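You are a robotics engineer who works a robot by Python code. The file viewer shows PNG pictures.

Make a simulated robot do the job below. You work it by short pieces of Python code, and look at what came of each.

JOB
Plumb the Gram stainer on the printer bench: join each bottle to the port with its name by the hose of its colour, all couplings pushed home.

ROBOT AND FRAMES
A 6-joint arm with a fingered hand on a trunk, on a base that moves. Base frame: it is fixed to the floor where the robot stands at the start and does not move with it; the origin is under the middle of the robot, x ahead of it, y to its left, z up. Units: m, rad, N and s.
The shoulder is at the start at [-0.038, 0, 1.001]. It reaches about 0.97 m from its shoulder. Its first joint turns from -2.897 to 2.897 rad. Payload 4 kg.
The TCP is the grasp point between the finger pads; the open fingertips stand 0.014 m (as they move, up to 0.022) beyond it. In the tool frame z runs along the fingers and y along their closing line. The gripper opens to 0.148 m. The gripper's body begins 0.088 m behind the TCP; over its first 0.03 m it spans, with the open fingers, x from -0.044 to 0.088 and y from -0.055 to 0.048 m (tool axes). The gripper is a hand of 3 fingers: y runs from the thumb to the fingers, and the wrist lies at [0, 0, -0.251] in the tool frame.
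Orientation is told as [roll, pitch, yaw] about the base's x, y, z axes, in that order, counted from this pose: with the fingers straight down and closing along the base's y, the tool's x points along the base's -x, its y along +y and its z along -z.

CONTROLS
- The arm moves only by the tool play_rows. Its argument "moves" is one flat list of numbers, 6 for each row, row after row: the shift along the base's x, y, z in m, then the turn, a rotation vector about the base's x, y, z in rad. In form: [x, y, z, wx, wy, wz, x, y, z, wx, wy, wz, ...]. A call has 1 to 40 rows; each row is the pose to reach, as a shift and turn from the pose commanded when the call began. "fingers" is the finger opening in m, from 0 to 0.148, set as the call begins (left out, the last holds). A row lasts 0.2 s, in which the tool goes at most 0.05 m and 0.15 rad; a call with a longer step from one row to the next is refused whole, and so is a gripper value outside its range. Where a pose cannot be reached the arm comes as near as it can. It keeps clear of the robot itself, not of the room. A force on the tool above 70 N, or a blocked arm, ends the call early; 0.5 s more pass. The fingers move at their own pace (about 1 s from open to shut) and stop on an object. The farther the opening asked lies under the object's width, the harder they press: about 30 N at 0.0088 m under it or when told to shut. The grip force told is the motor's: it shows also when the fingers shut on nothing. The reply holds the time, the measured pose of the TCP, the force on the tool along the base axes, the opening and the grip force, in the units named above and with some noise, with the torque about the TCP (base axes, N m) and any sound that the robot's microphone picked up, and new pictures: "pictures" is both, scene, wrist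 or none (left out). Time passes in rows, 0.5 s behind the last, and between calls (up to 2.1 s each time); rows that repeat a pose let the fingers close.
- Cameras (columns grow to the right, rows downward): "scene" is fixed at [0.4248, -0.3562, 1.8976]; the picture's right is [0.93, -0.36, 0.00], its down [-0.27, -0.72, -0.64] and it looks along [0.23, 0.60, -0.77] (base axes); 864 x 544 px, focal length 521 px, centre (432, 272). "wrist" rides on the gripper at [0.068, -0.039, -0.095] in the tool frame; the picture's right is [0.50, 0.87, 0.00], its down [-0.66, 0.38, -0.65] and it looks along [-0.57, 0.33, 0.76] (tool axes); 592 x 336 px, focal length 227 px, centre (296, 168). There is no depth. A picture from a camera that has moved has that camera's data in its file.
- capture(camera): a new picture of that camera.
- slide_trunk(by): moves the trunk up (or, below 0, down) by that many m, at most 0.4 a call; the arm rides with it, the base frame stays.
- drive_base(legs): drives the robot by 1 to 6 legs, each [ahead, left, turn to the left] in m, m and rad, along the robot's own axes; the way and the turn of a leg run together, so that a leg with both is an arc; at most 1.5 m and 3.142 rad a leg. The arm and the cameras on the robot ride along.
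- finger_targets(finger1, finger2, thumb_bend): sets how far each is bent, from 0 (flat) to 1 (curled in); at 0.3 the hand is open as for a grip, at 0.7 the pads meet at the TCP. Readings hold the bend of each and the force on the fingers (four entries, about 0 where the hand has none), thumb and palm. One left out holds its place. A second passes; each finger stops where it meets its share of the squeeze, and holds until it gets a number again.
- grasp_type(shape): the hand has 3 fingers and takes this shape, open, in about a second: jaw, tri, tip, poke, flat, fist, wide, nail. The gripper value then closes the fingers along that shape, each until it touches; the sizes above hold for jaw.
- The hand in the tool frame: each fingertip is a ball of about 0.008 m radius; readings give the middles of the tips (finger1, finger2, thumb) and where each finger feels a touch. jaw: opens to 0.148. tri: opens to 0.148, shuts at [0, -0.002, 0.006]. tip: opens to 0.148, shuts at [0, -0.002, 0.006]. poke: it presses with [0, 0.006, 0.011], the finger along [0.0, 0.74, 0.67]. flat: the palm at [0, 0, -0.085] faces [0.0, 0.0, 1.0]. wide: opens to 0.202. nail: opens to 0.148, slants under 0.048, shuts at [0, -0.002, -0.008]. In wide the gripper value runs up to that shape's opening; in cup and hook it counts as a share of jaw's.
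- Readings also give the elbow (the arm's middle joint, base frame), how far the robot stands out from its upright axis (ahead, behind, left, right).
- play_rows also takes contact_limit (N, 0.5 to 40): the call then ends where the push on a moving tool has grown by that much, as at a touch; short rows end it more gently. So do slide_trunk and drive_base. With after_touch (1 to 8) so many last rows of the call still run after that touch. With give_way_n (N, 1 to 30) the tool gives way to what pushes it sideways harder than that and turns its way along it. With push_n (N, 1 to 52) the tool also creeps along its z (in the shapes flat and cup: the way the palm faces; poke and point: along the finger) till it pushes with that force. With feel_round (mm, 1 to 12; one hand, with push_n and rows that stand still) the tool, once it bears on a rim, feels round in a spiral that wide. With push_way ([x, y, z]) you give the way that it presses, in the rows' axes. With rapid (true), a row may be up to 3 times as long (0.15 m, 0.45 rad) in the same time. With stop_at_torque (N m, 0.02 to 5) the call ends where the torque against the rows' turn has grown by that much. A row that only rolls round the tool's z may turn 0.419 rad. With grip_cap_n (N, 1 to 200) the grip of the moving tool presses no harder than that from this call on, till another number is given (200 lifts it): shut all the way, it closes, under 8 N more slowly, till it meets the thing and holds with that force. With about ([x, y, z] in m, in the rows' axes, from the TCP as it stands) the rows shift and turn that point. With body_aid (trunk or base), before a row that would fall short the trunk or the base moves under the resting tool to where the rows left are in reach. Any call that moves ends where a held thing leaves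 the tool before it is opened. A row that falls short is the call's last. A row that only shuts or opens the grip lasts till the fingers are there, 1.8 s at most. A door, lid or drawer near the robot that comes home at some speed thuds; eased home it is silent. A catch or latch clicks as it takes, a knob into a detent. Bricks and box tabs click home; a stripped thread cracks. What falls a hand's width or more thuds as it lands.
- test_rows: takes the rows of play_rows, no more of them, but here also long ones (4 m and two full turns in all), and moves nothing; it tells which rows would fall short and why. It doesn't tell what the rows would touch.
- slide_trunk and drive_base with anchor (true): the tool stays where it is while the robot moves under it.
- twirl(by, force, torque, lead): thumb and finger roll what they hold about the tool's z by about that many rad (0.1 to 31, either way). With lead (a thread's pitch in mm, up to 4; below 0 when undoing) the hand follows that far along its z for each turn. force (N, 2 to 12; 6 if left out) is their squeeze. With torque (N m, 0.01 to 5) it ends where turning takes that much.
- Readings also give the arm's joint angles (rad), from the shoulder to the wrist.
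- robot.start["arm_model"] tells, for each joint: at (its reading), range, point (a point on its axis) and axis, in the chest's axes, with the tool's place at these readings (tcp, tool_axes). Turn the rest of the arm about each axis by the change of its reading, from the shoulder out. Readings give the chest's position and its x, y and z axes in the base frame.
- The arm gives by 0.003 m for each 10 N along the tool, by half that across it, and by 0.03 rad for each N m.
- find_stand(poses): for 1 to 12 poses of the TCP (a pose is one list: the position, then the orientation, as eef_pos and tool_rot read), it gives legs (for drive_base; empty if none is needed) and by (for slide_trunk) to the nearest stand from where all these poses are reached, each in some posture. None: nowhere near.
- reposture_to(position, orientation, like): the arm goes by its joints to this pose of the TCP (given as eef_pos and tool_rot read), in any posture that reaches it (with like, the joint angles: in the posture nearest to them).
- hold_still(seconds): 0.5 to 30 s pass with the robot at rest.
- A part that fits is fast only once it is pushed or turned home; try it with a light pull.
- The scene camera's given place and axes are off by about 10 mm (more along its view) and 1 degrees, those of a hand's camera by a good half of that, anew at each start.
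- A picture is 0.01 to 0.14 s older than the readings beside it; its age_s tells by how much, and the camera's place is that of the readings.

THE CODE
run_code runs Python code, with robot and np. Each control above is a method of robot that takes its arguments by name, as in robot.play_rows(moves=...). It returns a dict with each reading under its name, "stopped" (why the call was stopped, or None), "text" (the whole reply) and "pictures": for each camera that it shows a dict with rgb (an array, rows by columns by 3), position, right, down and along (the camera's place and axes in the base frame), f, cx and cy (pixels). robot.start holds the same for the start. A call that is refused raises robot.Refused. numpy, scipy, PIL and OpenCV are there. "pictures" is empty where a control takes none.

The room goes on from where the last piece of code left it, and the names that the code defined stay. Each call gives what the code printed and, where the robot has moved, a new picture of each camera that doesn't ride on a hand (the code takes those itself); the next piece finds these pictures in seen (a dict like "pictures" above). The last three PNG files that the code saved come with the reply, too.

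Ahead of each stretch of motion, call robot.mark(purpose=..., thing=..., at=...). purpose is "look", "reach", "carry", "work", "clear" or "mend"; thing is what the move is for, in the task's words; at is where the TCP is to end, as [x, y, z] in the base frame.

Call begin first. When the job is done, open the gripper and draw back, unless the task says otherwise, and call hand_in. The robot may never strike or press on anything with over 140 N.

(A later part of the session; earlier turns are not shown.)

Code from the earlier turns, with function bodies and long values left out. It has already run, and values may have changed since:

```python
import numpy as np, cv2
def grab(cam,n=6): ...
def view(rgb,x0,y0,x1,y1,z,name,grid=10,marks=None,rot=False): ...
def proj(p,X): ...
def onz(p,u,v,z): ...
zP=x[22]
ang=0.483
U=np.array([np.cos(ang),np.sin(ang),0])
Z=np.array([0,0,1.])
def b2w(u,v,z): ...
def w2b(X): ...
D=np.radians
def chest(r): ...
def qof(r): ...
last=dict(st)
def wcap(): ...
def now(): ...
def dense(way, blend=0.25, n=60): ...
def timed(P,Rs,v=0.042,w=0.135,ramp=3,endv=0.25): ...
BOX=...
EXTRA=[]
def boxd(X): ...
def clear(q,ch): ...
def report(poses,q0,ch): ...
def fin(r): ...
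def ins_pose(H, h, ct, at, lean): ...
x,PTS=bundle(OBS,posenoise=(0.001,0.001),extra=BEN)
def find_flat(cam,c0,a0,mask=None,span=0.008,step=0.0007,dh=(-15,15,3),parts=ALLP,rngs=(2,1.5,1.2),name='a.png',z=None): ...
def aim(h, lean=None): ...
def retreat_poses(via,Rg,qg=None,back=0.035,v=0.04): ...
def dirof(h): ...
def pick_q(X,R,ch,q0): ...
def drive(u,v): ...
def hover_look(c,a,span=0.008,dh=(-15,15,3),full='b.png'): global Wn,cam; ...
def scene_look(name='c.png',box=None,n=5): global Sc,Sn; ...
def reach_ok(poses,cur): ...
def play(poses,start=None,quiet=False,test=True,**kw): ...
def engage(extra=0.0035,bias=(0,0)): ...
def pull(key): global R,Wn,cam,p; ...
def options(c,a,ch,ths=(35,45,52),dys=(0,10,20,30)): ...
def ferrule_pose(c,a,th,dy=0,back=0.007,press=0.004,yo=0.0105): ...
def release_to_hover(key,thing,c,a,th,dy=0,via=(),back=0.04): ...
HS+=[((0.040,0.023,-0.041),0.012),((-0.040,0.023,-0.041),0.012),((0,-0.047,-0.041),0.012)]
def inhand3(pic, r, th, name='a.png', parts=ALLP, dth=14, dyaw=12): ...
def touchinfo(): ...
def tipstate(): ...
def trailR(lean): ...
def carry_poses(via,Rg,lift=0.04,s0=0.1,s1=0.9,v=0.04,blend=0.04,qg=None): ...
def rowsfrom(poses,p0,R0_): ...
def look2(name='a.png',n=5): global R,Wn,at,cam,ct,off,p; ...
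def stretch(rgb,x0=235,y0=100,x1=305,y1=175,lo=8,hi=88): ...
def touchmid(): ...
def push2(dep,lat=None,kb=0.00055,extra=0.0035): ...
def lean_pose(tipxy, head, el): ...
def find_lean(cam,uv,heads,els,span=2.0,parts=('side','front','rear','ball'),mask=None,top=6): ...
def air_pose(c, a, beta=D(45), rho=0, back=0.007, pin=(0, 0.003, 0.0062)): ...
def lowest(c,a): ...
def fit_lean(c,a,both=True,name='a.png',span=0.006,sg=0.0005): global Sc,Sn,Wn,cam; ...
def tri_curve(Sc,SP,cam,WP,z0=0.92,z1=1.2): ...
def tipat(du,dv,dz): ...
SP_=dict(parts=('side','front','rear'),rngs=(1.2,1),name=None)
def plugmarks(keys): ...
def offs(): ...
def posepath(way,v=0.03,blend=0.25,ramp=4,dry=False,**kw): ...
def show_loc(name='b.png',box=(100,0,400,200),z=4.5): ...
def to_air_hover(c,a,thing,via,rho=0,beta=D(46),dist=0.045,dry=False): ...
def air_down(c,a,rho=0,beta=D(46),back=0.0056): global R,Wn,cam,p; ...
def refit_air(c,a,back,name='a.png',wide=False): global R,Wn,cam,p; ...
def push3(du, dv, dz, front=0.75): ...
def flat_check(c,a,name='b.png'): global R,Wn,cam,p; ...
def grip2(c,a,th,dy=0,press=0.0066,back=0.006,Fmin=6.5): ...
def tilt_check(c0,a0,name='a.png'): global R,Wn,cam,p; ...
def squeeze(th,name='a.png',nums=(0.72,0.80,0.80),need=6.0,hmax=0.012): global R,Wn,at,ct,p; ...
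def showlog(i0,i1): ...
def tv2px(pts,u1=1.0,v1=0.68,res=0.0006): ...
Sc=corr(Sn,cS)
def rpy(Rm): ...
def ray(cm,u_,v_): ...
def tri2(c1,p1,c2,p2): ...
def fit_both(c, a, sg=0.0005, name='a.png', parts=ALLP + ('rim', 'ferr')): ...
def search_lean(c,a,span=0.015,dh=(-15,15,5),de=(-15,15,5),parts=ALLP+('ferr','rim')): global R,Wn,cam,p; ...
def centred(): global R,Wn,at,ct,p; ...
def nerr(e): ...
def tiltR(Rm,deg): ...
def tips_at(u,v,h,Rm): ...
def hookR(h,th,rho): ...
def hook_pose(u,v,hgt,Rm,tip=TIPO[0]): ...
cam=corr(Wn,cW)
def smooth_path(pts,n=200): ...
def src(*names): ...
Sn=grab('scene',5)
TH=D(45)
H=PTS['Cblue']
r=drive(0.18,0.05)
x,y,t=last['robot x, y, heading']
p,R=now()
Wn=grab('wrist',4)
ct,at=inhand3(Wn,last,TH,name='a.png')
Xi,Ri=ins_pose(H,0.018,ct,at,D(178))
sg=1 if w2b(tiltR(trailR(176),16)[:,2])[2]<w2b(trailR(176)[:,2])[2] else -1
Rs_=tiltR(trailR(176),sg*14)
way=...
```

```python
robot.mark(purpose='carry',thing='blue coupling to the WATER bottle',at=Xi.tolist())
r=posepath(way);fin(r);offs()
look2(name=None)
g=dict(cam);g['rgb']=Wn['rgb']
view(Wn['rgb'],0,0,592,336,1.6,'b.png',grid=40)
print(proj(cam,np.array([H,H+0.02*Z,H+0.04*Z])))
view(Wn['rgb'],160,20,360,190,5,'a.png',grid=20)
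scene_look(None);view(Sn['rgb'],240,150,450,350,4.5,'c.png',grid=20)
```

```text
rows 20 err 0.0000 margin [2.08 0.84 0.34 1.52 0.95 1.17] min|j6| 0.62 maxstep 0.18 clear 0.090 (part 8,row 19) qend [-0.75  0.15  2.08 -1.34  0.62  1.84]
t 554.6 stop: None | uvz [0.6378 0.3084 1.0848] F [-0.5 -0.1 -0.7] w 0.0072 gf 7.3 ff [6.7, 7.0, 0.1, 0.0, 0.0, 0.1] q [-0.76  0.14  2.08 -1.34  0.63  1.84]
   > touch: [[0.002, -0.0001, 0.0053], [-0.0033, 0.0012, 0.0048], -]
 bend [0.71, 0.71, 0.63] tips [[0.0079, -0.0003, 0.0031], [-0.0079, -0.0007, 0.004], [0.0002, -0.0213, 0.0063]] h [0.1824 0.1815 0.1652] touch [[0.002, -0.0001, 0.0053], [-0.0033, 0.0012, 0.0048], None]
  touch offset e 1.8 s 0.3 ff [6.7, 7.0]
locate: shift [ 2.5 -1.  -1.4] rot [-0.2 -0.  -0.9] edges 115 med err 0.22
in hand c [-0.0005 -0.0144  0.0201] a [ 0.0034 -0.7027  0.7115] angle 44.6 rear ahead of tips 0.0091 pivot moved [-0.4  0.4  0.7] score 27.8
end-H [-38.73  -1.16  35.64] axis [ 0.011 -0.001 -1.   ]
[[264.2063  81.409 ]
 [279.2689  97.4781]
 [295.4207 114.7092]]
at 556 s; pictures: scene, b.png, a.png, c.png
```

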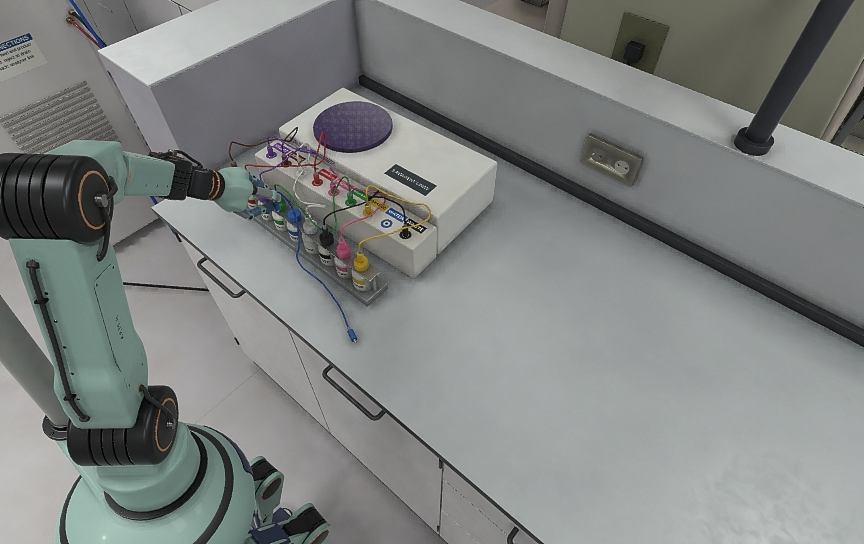

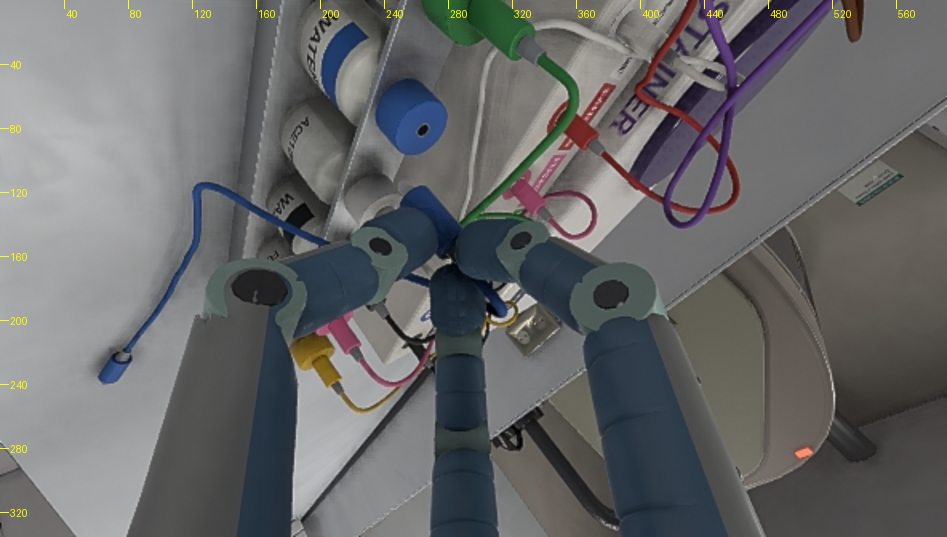

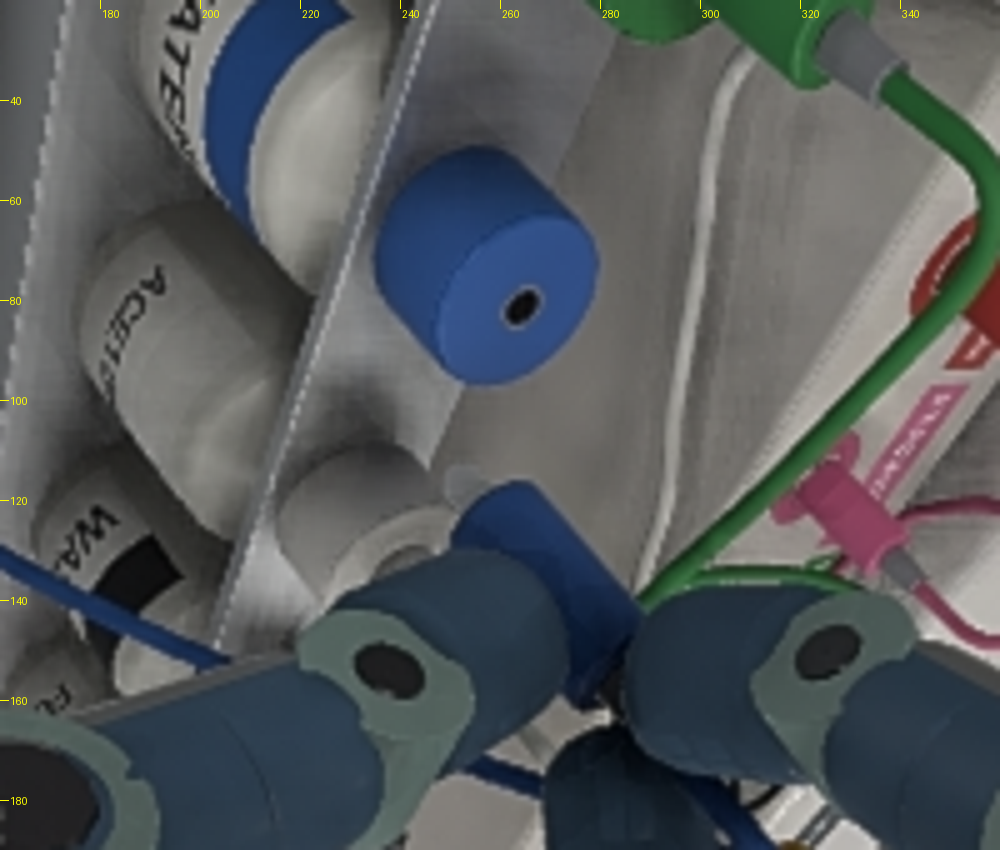

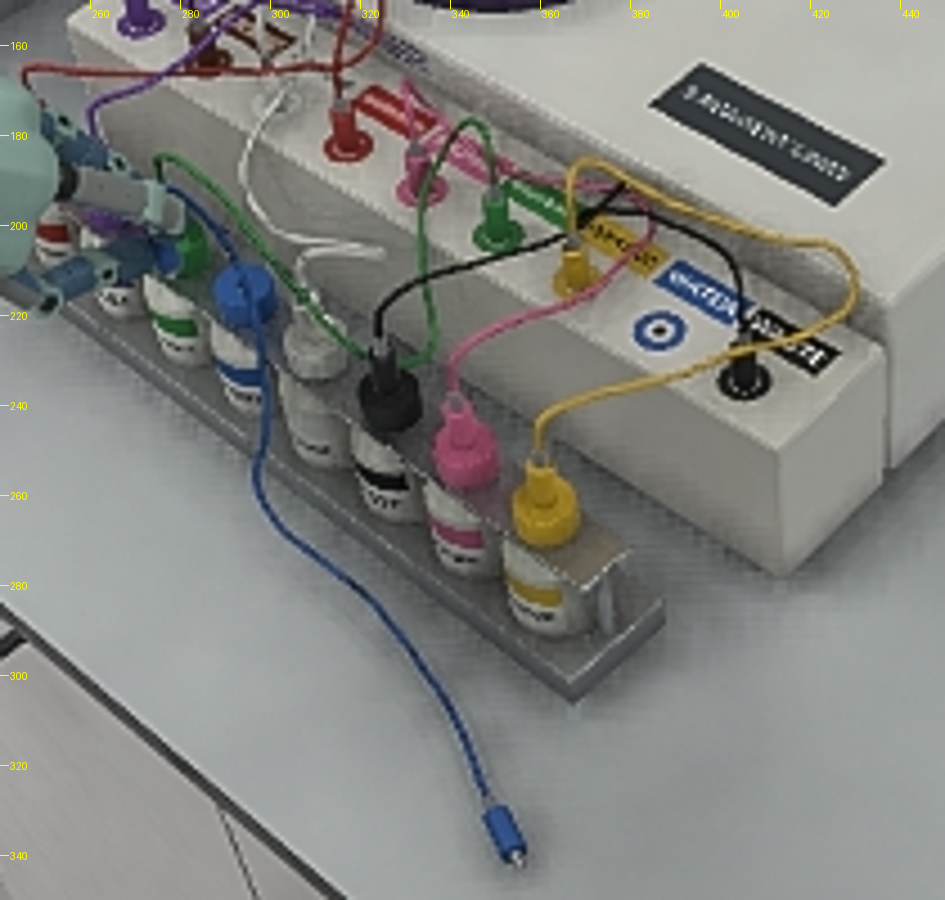

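```python
SP=[(276,185),(281,186.5),(286,191),(291,196.5),(296,203),(301,209),(306,215),(311,221)]
WP=np.array([(340,40),(354,50),(359,62),(356,74),(345,85),(330,100),(315,116),(300,131),(288,142),(276,152)],float)
for X_,d_ in tri_curve(Sc,SP,cam,WP,z0=0.98,z1=1.12): print((w2b(X_-H)*1e3).round(1),round(d_,1))
print(w2b(onz(Sc,352,335,zP)))
```

```text
[ 1.7 46.6 60.2] 0.2
[ 8.5 38.3 55.7] 0.4
[ 7.7 20.5 52.7] 0.3
[ 4.8  0.3 49.7] 0.5
[ -0.2 -22.1  46.7] 0.2
[ -1.9 -39.3  39.7] 4.5
[ -0.3 -51.1  26.7] 17.3
[  1.4 -62.7  13.2] 28.8
[0.5677 0.0083 0.9068]
at 556 s; pictures: none, as the robot has not moved
```

```python
X9,R9=aim(0.010)
poses=timed(*dense([(p,R),(X9-0.024*U+0.004*Z,R9),(X9,R9)],blend=0.1),v=0.012,ramp=2,endv=0.4)
print(len(poses))
r=play(poses,start=(p,R));fin(r);offs()
look2();view(Wn['rgb'],200,60,400,230,5,'b.png',grid=20)
```

```text
6
t 557.1 stop: None | uvz [0.6769 0.3095 1.0584] F [-0.5 -0.1 -0.1] w 0.0072 gf 7.2 ff [6.6, 7.1, 0.0, 0.0, 0.1, 0.0] q [-0.69  0.25  1.99 -1.37  0.57  1.83]
   > touch: [[0.0021, 0.0002, 0.0046], [-0.0031, 0.0006, 0.0038], -]
 bend [0.71, 0.71, 0.63] tips [[0.0079, -0.0003, 0.0031], [-0.0079, -0.0007, 0.004], [0.0002, -0.0213, 0.0063]] h [0.156  0.1551 0.139 ] touch [[0.0021, 0.0002, 0.0046], [-0.0031, 0.0006, 0.0038], None]
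  touch offset e 1.1 s -0.2 ff [6.6, 7.1]
locate: shift [ 2.4 -1.2 -0.6] rot [-0.5  0.4 -1.6] edges 104 med err 0.26
in hand c [-0.0008 -0.0141  0.0207] a [ 0.0158 -0.7045  0.7095] angle 44.8 rear ahead of tips 0.0093 pivot moved [-0.6  0.3  0.6] score 36.1
end-H [ 0.2  -0.26  9.82] axis [-0.005  0.012 -1.   ]
at 557 s; pictures: scene, a.png, b.png
```

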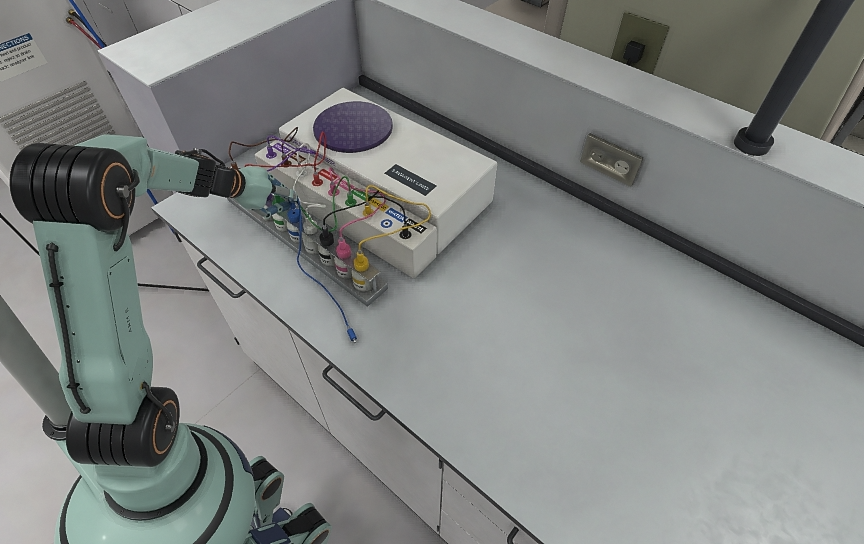

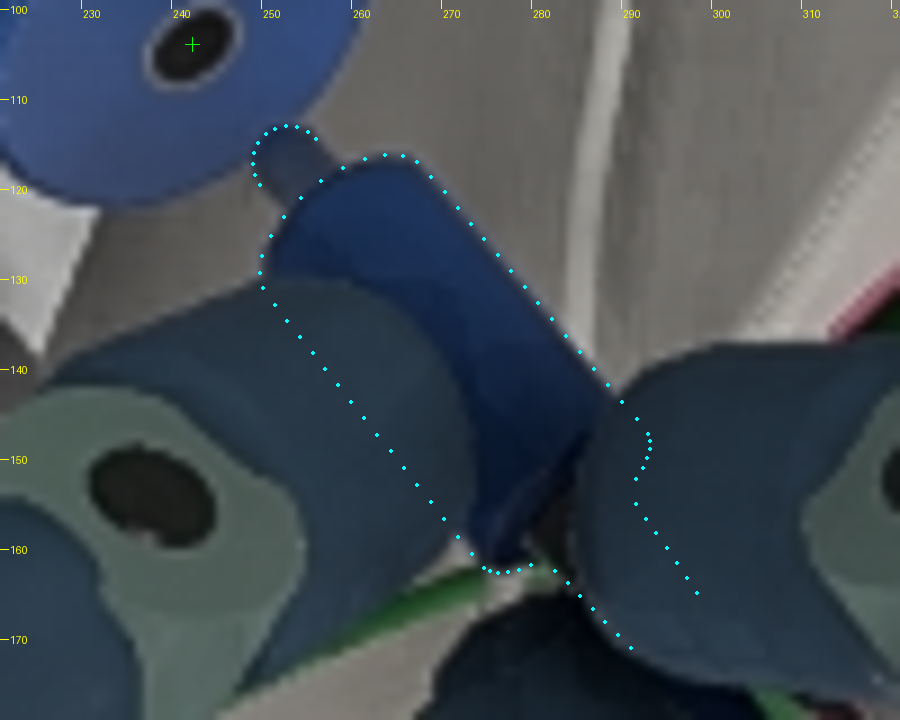

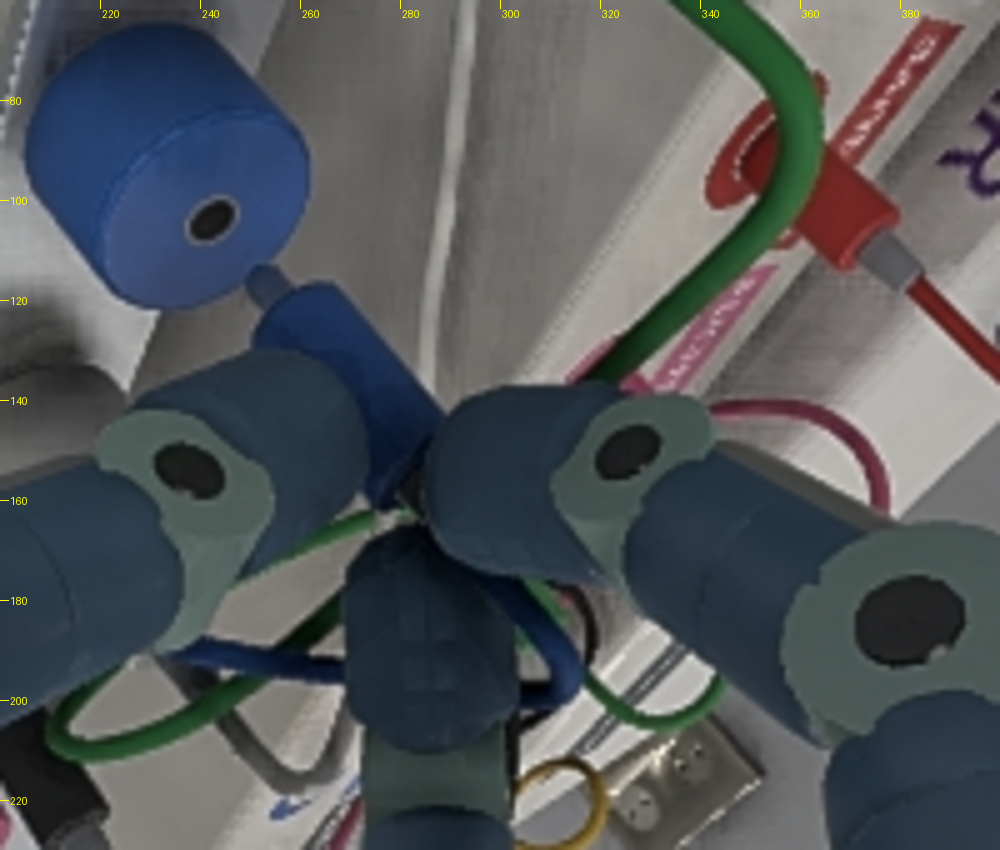

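```python
robot.mark(purpose='work',thing='blue coupling into the WATER bottle',at=(p-0.026*Z).tolist())
c,a=engage();touchinfo();offs()
```

```text
t 558.5 stop: None | uvz [0.6779 0.3105 1.0445] F [-0.7  0.7  6.1] w 0.0082 gf 8.3 ff [8.0, 8.1, 0.1, 0.0, 0.0, 0.0] q [-0.69  0.28  2.01 -1.45  0.57  1.92]
   > touch: [[0.0014, 0.0017, 0.0053], [-0.0033, 0.0021, 0.0049], -]
 bend [0.71, 0.71, 0.63] tips [[0.0078, 0.0012, 0.004], [-0.0078, 0.0008, 0.0043], [0.0002, -0.0213, 0.0063]] h [0.1425 0.1421 0.125 ] touch [[0.0014, 0.0017, 0.0053], [-0.0033, 0.0021, 0.0049], None]
locate: shift [-0.3 -0.5 -0.8] rot [-1.5  0.3 -3.4] edges 102 med err 0.29
in socket: end-H [-0.02 -0.32 -2.84] axis [ 0.033 -0.05  -0.998] by tips [ 0.051 -0.05  -0.997] tips height 0.0401 score 26.4
  tips [-2.2  2.1 40.1] touch [-0.9  1.1 40.1] F [-0.7  0.7  6.1] torque about hole [-0.016 -0.015 -0.042]
  touch offset e 1.3 s 0.0 ff [8.0, 8.1]
at 559 s; pictures: scene, a.png
```

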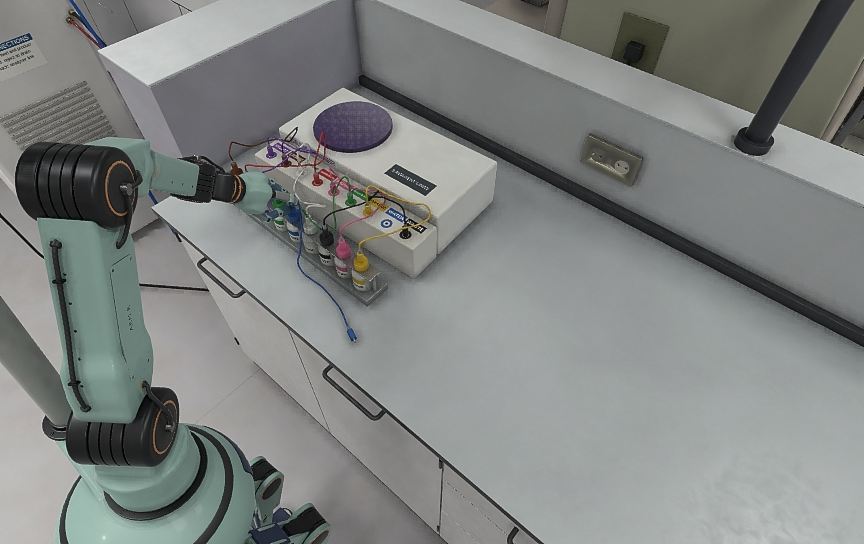

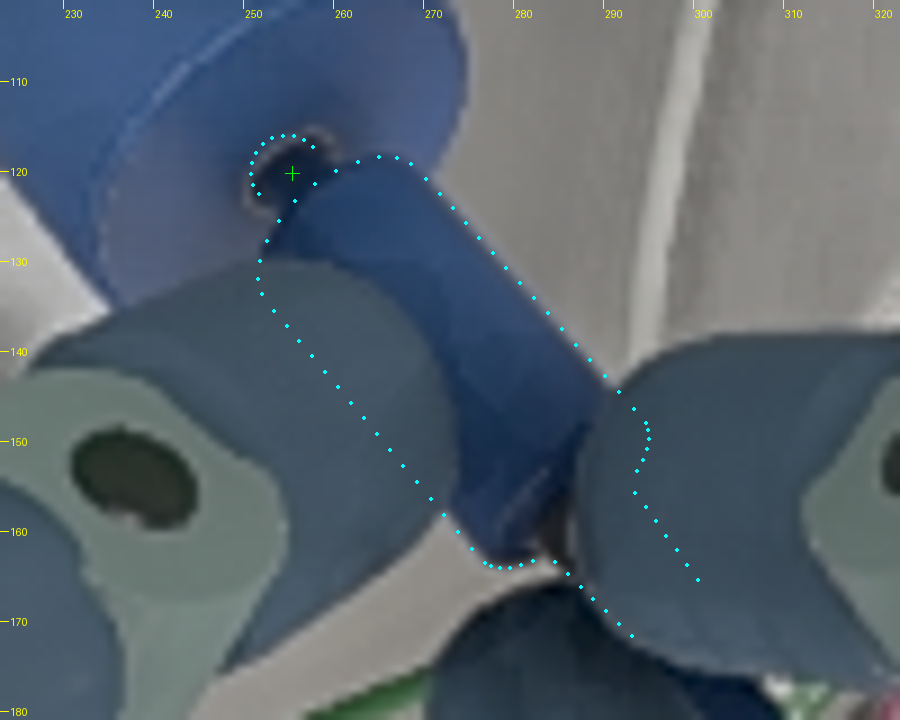

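```python
s,c,a=push3(-2.8,0.0,-16.5,front=0.8);print(s)
```

```text
t 560.0 stop: None | uvz [0.6728 0.3106 1.0337] F [-2.   0.5 15.8] w 0.0118 gf 10.9 ff [11.7, 10.6, 0.0, 0.0, 0.0, 0.0] q [-0.7   0.29  2.03 -1.51  0.58  1.99]
   > touch: [[0.0028, 0.0055, 0.0076], [-0.0043, 0.0048, 0.0058], -]
   > heard: snap
 bend [0.7, 0.7, 0.63] tips [[0.0068, 0.0033, 0.0045], [-0.0078, 0.0044, 0.0037], [0.0002, -0.0213, 0.0063]] h [0.1329 0.1344 0.1141] touch [[0.0028, 0.0055, 0.0076], [-0.0043, 0.0048, 0.0058], None]
locate: shift [ 1.5 -0.5 -0.2] rot [-0.5 -1.3 -3.2] edges 92 med err 0.40
in socket: end-H [ 0.38 -0.64 -9.  ] axis [ 0.044 -0.057 -0.997] by tips [ 0.103 -0.049 -0.993] tips height 0.0321 score 23.5
  tips [-3.5  1.7 32.1] touch [-0.8  1.3 31.2] F [-2.   0.5 15.8] torque about hole [ 0.028 -0.059 -0.02 ]
True
at 560 s; pictures: scene, a.png
```

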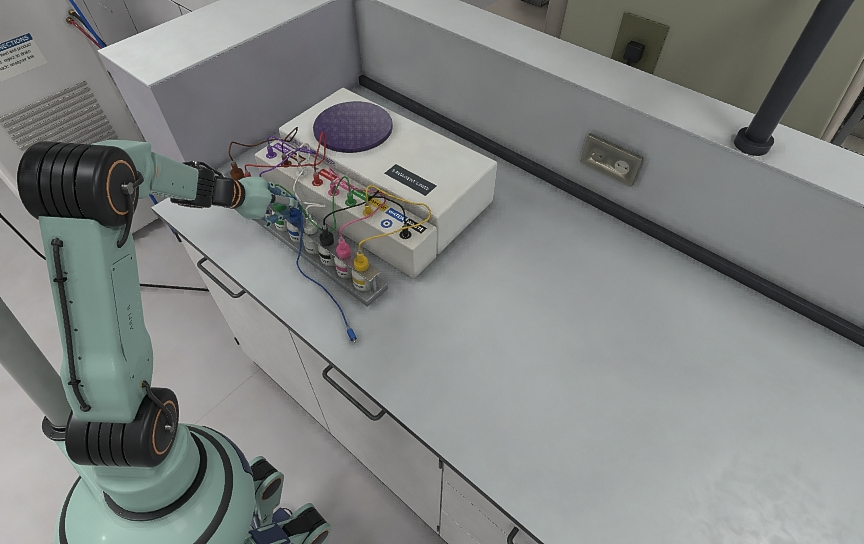

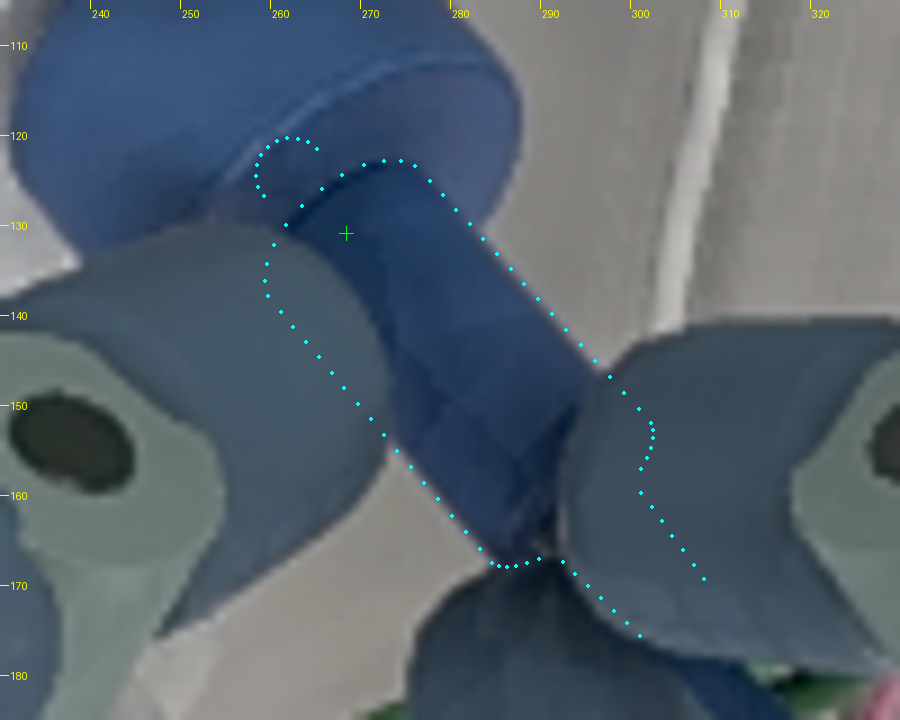

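```python
pull('Cblue')
scene_look('c.png',dict(u0=0.45,u1=0.85,v0=-0.15,v1=0.35,res=0.0005))
c,a=find_flat(Sc,onz(Sc,352,335,zP),dirof(-112),0.008,0.0007,(-18,18,3),**SP_) if False else find_flat(Sc,onz(Sc,352,335,zP),dirof(-112),span=0.008,dh=(-18,18,3),**SP_)
options(c,a,chest(last),ths=(45,52),dys=(0,5,10))
```

```text
t 561.2 stop: None | uvz [0.6776 0.3112 1.041 ] F [-0.  -0.1 -5.7] w 0.0065 gf 6.0 ff [6.1, 6.1, 0.0, 0.0, 0.1, 0.1] q [-0.69  0.28  2.01 -1.45  0.57  1.92]
   > touch: [[0.0023, 0.0005, 0.0053], [-0.0036, -0.0003, 0.0061], -]
 bend [0.72, 0.71, 0.63] tips [[0.0071, -0.0012, 0.0025], [-0.0079, -0.0014, 0.0035], [0.0002, -0.0213, 0.0063]] h [0.1383 0.1376 0.1215] touch [[0.0023, 0.0005, 0.0053], [-0.0036, -0.0003, 0.0061], None]
locate: shift [ 0.4 -0.9 -1.7] rot [-0.9 -0.3 -3.1] edges 82 med err 0.25
flat: uvz [0.5677 0.0092 0.9068] head -112.6 tilt 0.00 score 53/56
45 0 (array([-0.29,  0.63,  1.79, -0.65,  1.24, -0.44]), array([-0.002,  7.   ])) [-0.002  2.   ]
45 5 (array([-0.31,  0.61,  1.84, -0.71,  1.2 , -0.46]), array([0.006, 7.   ])) [0.007 2.   ]
45 10 (array([-0.33,  0.59,  1.89, -0.76,  1.16, -0.47]), array([0.015, 9.   ])) [0.015 2.   ]
52 0 (array([-0.25,  0.57,  1.85, -0.61,  1.12, -0.49]), array([0.012, 2.   ])) [0.008 2.   ]
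52 5 (array([-0.27,  0.55,  1.89, -0.66,  1.09, -0.51]), array([0.017, 2.   ])) [0.015 9.   ]
52 10 (array([-0.28,  0.53,  1.93, -0.72,  1.05, -0.53]), array([0.02, 9.  ])) [0.02 9.  ]
at 561 s; pictures: scene, a.png, c.png
```

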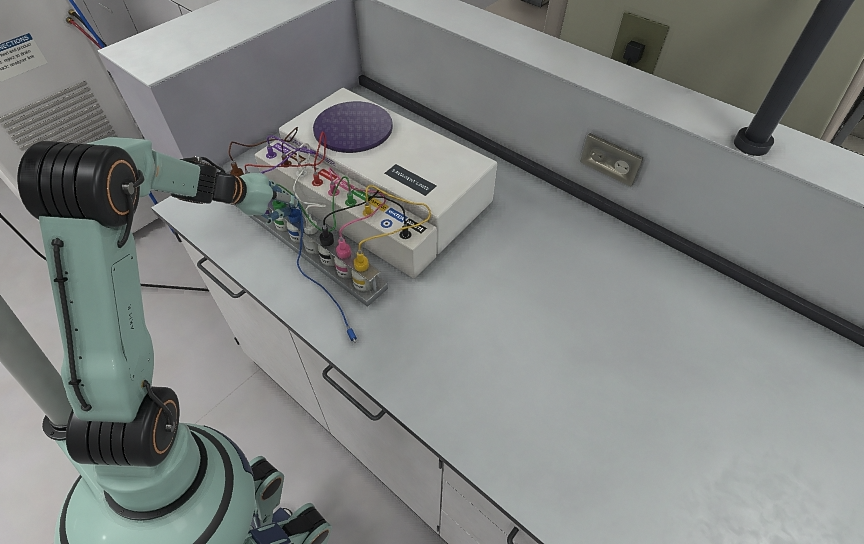

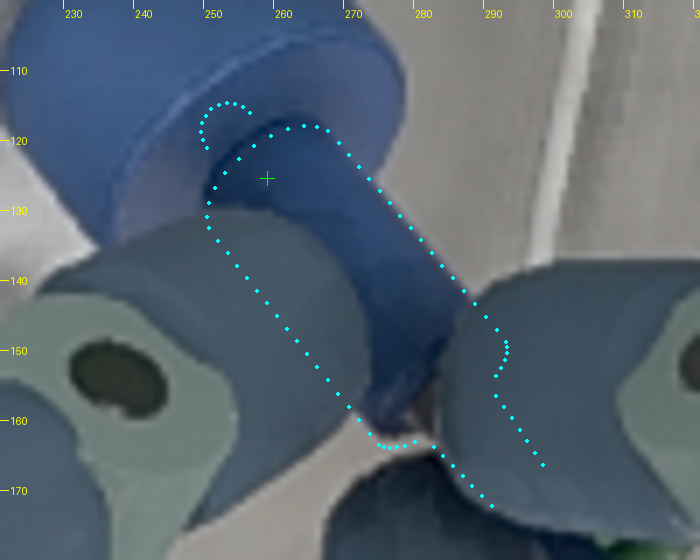

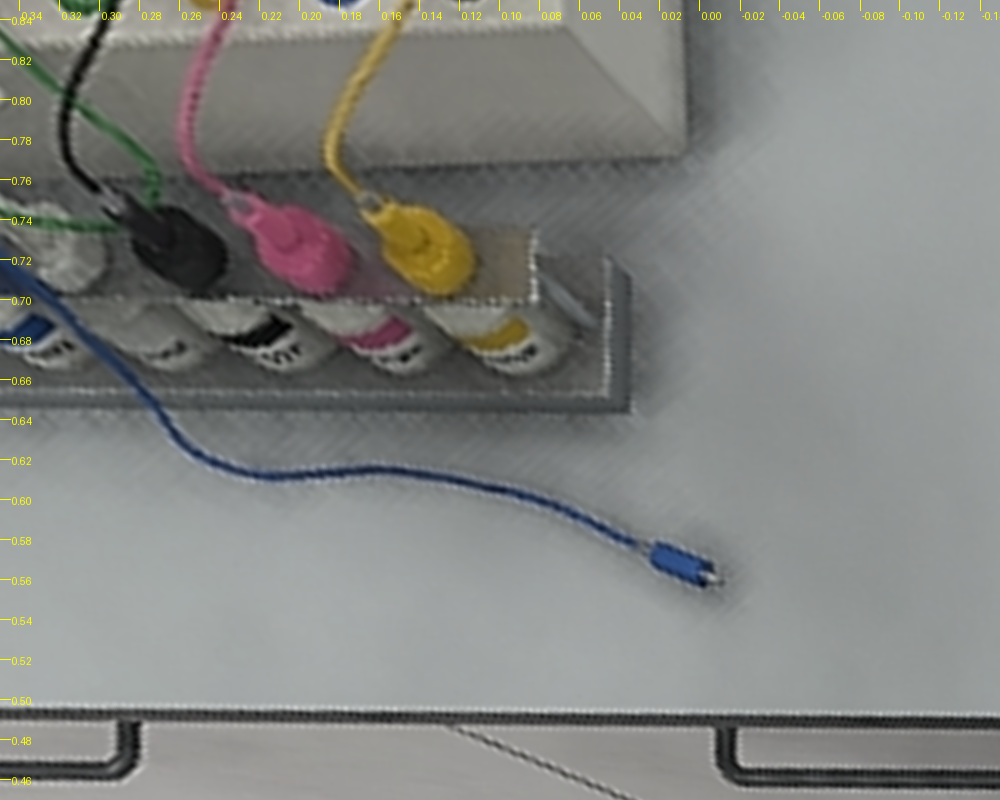

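```python
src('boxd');print(HS)
for th,dy in ((45,8),(45,10),(47,6),(47,8),(48,5)):
    Xg,Rg=ferrule_pose(c,a,D(th),D(dy),press=0.0067,back=0.006);q=pick_q(Xg,Rg,chest(last),qof(last))
    P_=np.array([Xg+Rg@np.array(a_) for a_,r_ in HS]);d=boxd(P_)-np.array([r_ for a_,r_ in HS])
    print(th,dy,(d*1e3).round(0))
for x_ in P_: print(w2b(x_).round(3))
```

```text
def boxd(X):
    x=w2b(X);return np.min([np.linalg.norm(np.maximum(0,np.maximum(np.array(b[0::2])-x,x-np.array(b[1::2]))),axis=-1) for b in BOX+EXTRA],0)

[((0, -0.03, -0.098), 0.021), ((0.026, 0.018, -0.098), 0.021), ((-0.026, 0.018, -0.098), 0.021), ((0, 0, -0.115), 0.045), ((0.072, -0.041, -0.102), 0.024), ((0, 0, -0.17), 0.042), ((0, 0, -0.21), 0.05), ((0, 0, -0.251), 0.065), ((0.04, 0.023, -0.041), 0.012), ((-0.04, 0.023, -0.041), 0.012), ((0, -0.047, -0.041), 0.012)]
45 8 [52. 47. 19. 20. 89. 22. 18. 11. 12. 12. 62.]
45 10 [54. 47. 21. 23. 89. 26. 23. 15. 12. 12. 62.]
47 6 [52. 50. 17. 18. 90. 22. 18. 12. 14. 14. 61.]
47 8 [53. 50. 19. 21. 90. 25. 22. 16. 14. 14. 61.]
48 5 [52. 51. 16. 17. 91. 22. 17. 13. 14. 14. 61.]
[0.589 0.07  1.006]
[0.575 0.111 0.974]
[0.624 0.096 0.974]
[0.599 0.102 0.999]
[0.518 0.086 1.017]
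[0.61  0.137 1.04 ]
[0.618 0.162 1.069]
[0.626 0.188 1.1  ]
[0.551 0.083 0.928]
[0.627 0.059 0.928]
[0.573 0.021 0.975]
at 561 s; pictures: none, as the robot has not moved
```

```python
print(BOX,EXTRA)
TH=D(46);DY=D(10)
Xg,Rg=ferrule_pose(c,a,TH,DY);Xh=Xg-0.04*Rg[:,2]+0.006*Z
for via in ([b2w(0.585,0.20,1.10)],[b2w(0.57,0.17,1.09)],[]):
    poses=retreat_poses(list(via)+[Xh+0.05*Z-0.01*a,Xh],Rg,back=0.04);ok,Q=report(poses[3:]+[(Xg,Rg)],qof(last),chest(last));print(ok,reach_ok(poses,(p,R)))
    print([ (round(clear(q,chest(last))[0]*1e3),clear(q,chest(last))[1]) for q in Q])
```

```text
[(0.496, 1.29, -1.5, 0.72, 0, 0.902), (0.661, 0.705, 0.052, 0.575, 0.9, 1.001), (0.755, 0.87, 0.01, 0.55, 0.9, 1.017), (0.845, 1.13, 0.015, 0.56, 0.9, 1.06), (0.55, 1.4, 0.7, 0.9, 0, 1.25), (1.27, 1.5, -1.5, 0.9, 0, 1.25), (0.65, 0.72, 0.045, 0.585, 0.9, 0.913)] [(np.float64(0.6746904309520274), np.float64(0.6886904309520274), np.float64(0.13065686439830335), np.float64(0.14465686439830336), np.float64(1.0012897875195428), np.float64(1.0392897875195428)), (np.float64(0.7793092647825273), np.float64(0.7933092647825273), np.float64(0.2694114946719842), np.float64(0.28341149467198423), np.float64(1.0138031991082983), np.float64(1.0518031991082983)), (np.float64(0.6754487565895692), np.float64(0.6894487565895692), np.float64(0.18721975606967609), np.float64(0.2012197560696761), np.float64(1.001357720903125), np.float64(1.039357720903125)), (np.float64(0.7880396037446084), np.float64(0.8020396037446084), np.float64(0.04255970335575239), np.float64(0.05655970335575239), np.float64(1.0138029986790096), np.float64(1.0518029986790096)), (np.float64(0.6759628835430972), np.float64(0.6899628835430972), np.float64(0.2440341353087841), np.float64(0.2580341353087841), np.float64(1.0013409269422675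), np.float64(1.0393409269422675)), (np.float64(0.7749354123733303), np.float64(0.7889354123733303), np.float64(0.38284162836468655), np.float64(0.39684162836468656), np.float64(1.013801536156591), np.float64(1.051801536156591)), (np.float64(0.6786354566434647), np.float64(0.6926354566434647), np.float64(0.52724852991798), np.float64(0.54124852991798), np.float64(1.0013265517394772), np.float64(1.0393265517394772)), (np.float64(0.7727536343718318), np.float64(0.7867536343718318), np.float64(0.4395416546919304), np.float64(0.4535416546919304), np.float64(1.0137943951614874), np.float64(1.0517943951614874)), (np.float64(0.6779754778425379), np.float64(0.6919754778425379), np.float64(0.4706283796418362), np.float64(0.4846283796418362), np.float64(1.00132265557998), np.float64(1.03932265557998)), (np.float64(0.7771229820676694), np.float64(0.7911229820676694), np.float64(0.3261190796184157), np.float64(0.3401190796184157), np.float64(1.013801850783144), np.float64(1.0518018507831441)), (np.float64(0.6743939815184314), np.float64(0.6883939815184315), np.float64(0.0739020821608772), np.float64(0.0879020821608772), np.float64(1.0013448173709407), np.float64(1.0393448173709408)), (np.float64(0.7836508467696988), np.float64(0.7976508467696988), np.float64(0.1559552806992933), np.float64(0.1699552806992933), np.float64(1.0137743335416418), np.float64(1.0517743335416418)), (np.float64(0.6774638375418788), np.float64(0.6914638375418788), np.float64(0.41401554515568134), np.float64(0.42801554515568135), np.float64(1.0013327817645448), np.float64(1.0393327817645448)), (np.float64(0.7705731331953432), np.float64(0.7845731331953432), np.float64(0.4962481570373759), np.float64(0.5102481570373759), np.float64(1.0137864722409686), np.float64(1.0517864722409687)), (np.float64(0.676926563615034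), np.float64(0.690926563615034), np.float64(0.3574187651017972), np.float64(0.3714187651017972), np.float64(1.0013346948822526), np.float64(1.0393346948822526)), (np.float64(0.7814978692198752), np.float64(0.7954978692198752), np.float64(0.21269241014800822), np.float64(0.22669241014800823), np.float64(1.0138140361385246), np.float64(1.0518140361385246)), (np.float64(0.676385683185615), np.float64(0.690385683185615), np.float64(0.300710506413391), np.float64(0.314710506413391), np.float64(1.0013345526998385), np.float64(1.0393345526998385))]
rows 21 err 0.0000 margin [2.1  1.48 0.36 1.51 0.77 1.15] min|j6| 0.64 maxstep 0.16 clear 0.016 (part 9,row 20) qend [-0.32  0.58  1.89 -0.76  1.14 -0.47]
True True
[(84, 8), (95, 8), (103, 8), (109, 8), (112, 8), (112, 8), (112, 8), (111, 8), (110, 9), (101, 9), (89, 9), (76, 9), (63, 9), (50, 9), (40, 9), (35, 9), (22, 9), (18, 9), (18, 9), (16, 2), (16, 9)]
rows 21 err 0.0000 margin [2.1  1.48 0.35 1.51 0.77 1.15] min|j6| 0.64 maxstep 0.16 clear 0.016 (part 9,row 20) qend [-0.32  0.58  1.89 -0.76  1.14 -0.47]
True True
[(83, 8), (92, 8), (98, 8), (104, 8), (109, 8), (113, 8), (116, 8), (119, 8), (118, 9), (110, 9), (99, 9), (85, 9), (71, 9), (57, 9), (45, 9), (38, 9), (24, 9), (18, 9), (18, 9), (16, 2), (16, 9)]
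rows 20 err 0.0000 margin [2.11 1.48 0.43 1.51 0.77 1.15] min|j6| 0.64 maxstep 0.16 clear 0.016 (part 9,row 19) qend [-0.32  0.58  1.89 -0.76  1.14 -0.47]
True True
[(81, 8), (74, 8), (69, 8), (67, 8), (68, 8), (66, 8), (68, 8), (64, 9), (58, 9), (53, 9), (48, 9), (39, 9), (32, 9), (29, 9), (28, 9), (18, 9), (17, 9), (18, 9), (16, 2), (16, 9)]
at 561 s; pictures: scene
```

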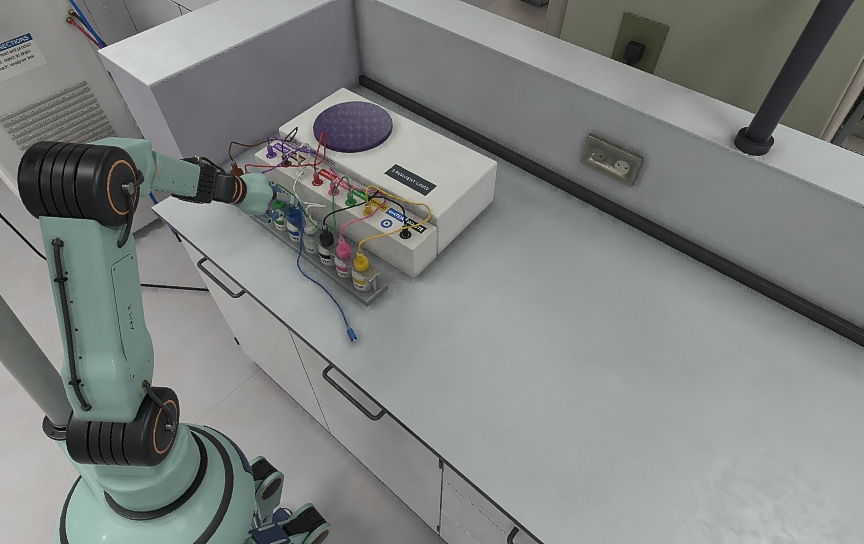

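```python
r=release_to_hover('Cblue','free blue coupling',c,a,TH,DY,via=[b2w(0.585,0.20,1.10)]);fin(r)
c,a=hover_look(c,a,span=0.012)
```

```text
rows 21 err 0.0000 margin [2.1  1.48 0.36 1.51 0.77 1.15] min|j6| 0.64 maxstep 0.16 clear 0.016 (part 9,row 20) qend [-0.32  0.58  1.89 -0.76  1.14 -0.47]
t 566.1 stop: None | uvz [0.5801 0.0573 0.952 ] F [ 1.1 -0.7 -0.6] w 0.0257 gf 0.0 ff [0.0, 0.0, 0.0, 0.0, 0.0, 0.1] q [-0.37  0.53  1.84 -0.7   1.24 -0.52]
 bend [0.63, 0.62, 0.63] tips [[0.0196, 0.0109, 0.0067], [-0.019, 0.0099, 0.0063], [0.0002, -0.0213, 0.0063]] h [0.0396 0.0405 0.0622] touch None
flat: uvz [0.5684 0.0143 0.9066] head -112.6 tilt -0.01 score 64/67
at 566 s; pictures: scene, a.png, b.png
```

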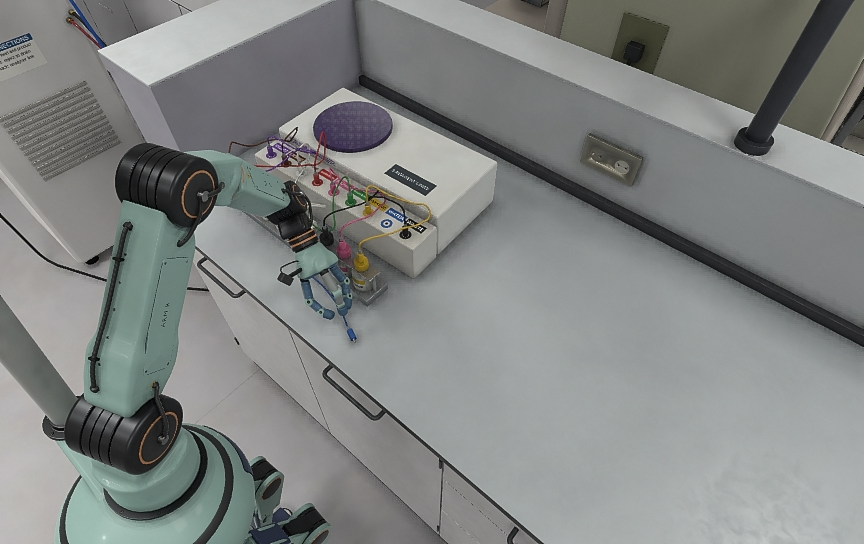

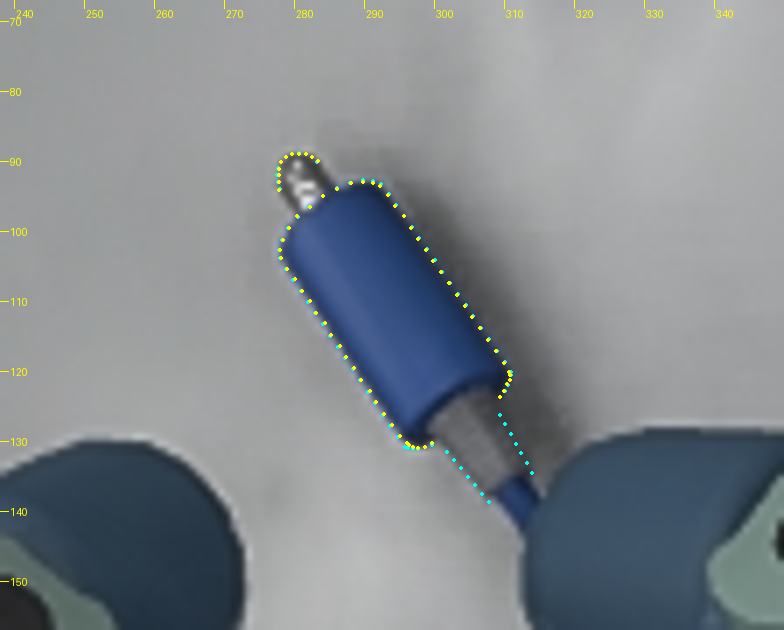

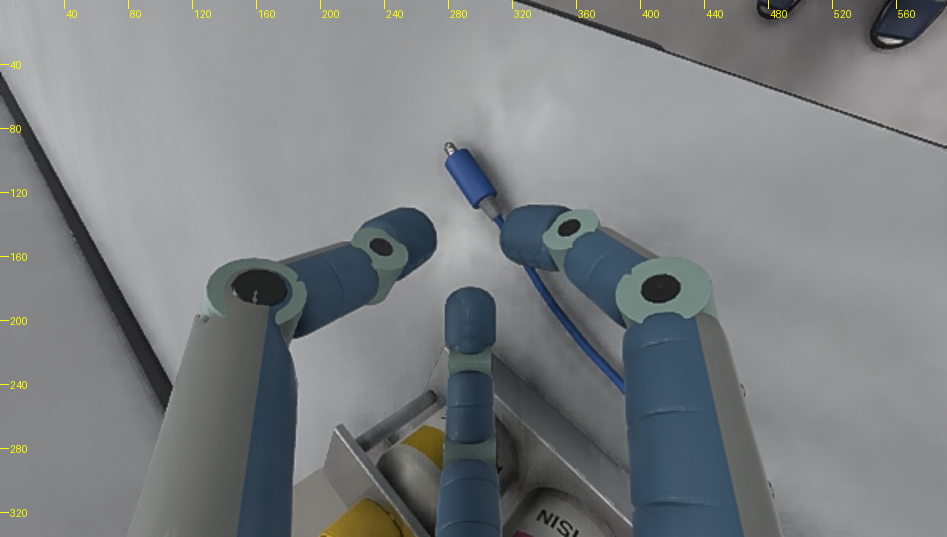

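```python
Xg,Rg=ferrule_pose(c,a,TH,D(9),press=0.0067,back=0.006);print(clear(pick_q(Xg,Rg,chest(last),qof(last)),chest(last)))
ok=grip2(c,a,TH,D(9),press=0.0067,back=0.006);print(ok,ct,at)
```

```text
(np.float64(0.012925481864087273), 9)
t 567.6 stop: None | uvz [0.5772 0.0348 0.9168] F [-0.1  1.5  6.9] w 0.0262 gf 0.1 ff [3.8, 3.5, 0.0, 0.0, 0.1, 0.0] q [-0.32  0.59  1.87 -0.74  1.16 -0.47]
   > touch: [[0.0165, 0.0109, 0.0123], [-0.0152, 0.0112, 0.0128], -]
 bend [0.64, 0.64, 0.63] tips [[0.0181, 0.0085, 0.0051], [-0.0177, 0.0081, 0.0045], [0.0002, -0.0213, 0.0063]] h [0.0072 0.008  0.027 ] touch [[0.0165, 0.0109, 0.0123], [-0.0152, 0.0112, 0.0128], None]
flat: uvz [0.5692 0.0129 0.9066] head -112.8 tilt 0.00 score 57/67
  shoulder ahead of tips 13.3 mm, lateral 1.8 mm
t 568.5 stop: None | uvz [0.5771 0.0347 0.9169] F [0.4 1.6 7.1] w 0.012 gf 3.9 ff [3.9, 3.9, 0.1, 0.0, 0.1, 0.1] q [-0.32  0.59  1.87 -0.74  1.16 -0.47]
   > touch: [[0.0071, 0.0073, 0.0179], [-0.0069, 0.0075, 0.0168], -]
 bend [0.67, 0.67, 0.63] tips [[0.0094, 0.0034, 0.0078], [-0.01, 0.0045, 0.0074], [0.0002, -0.0213, 0.0063]] h [0.009  0.0085 0.0272] touch [[0.0071, 0.0073, 0.0179], [-0.0069, 0.0075, 0.0168], None]
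t 569.4 stop: None | uvz [0.5754 0.0331 0.9134] F [ 0.3 -0.1  0.4] w 0.0093 gf 3.7 ff [3.8, 3.8, 0.0, 0.0, 0.1, 0.0] q [-0.32  0.59  1.88 -0.74  1.16 -0.47]
   > touch: [[0.003, 0.002, 0.0085], [-0.003, 0.0026, 0.0064], -]
 bend [0.7, 0.7, 0.63] tips [[0.0088, 0.0017, 0.0053], [-0.0085, 0.0019, 0.0054], [0.0002, -0.0213, 0.0063]] h [0.0084 0.0082 0.0236] touch [[0.003, 0.002, 0.0085], [-0.003, 0.0026, 0.0064], None]
t 570.3 stop: None | uvz [0.5755 0.0332 0.9135] F [-0.3  0.1  0.8] w 0.0074 gf 6.3 ff [6.4, 6.3, 0.0, 0.0, 0.1, 0.1] q [-0.32  0.59  1.88 -0.74  1.16 -0.47]
   > touch: [[0.003, -0.0001, 0.0059], [-0.0038, 0.0008, 0.0056], -]
 bend [0.71, 0.71, 0.63] tips [[0.0075, 0.0001, 0.0041], [-0.0081, -0.0002, 0.0041], [0.0002, -0.0213, 0.0063]] h [0.0105 0.0107 0.0237] touch [[0.003, -0.0001, 0.0059], [-0.0038, 0.0008, 0.0056], None]
in hand c [ 0.0001 -0.0143  0.0208] a [ 0.0388 -0.6977  0.7153] angle 44.3 rear ahead of tips 0.0094 axis off [-0.0005  0.001   0.001 ] edges 43.0 end [ 0.0009 -0.0297  0.0365]
  touch offset e 1.4 s 0.9 ff [6.4, 6.3]
True [ 0.0001 -0.0143  0.0208] [ 0.0388 -0.6977  0.7153]
at 570 s; pictures: scene, b.png, a.png
```

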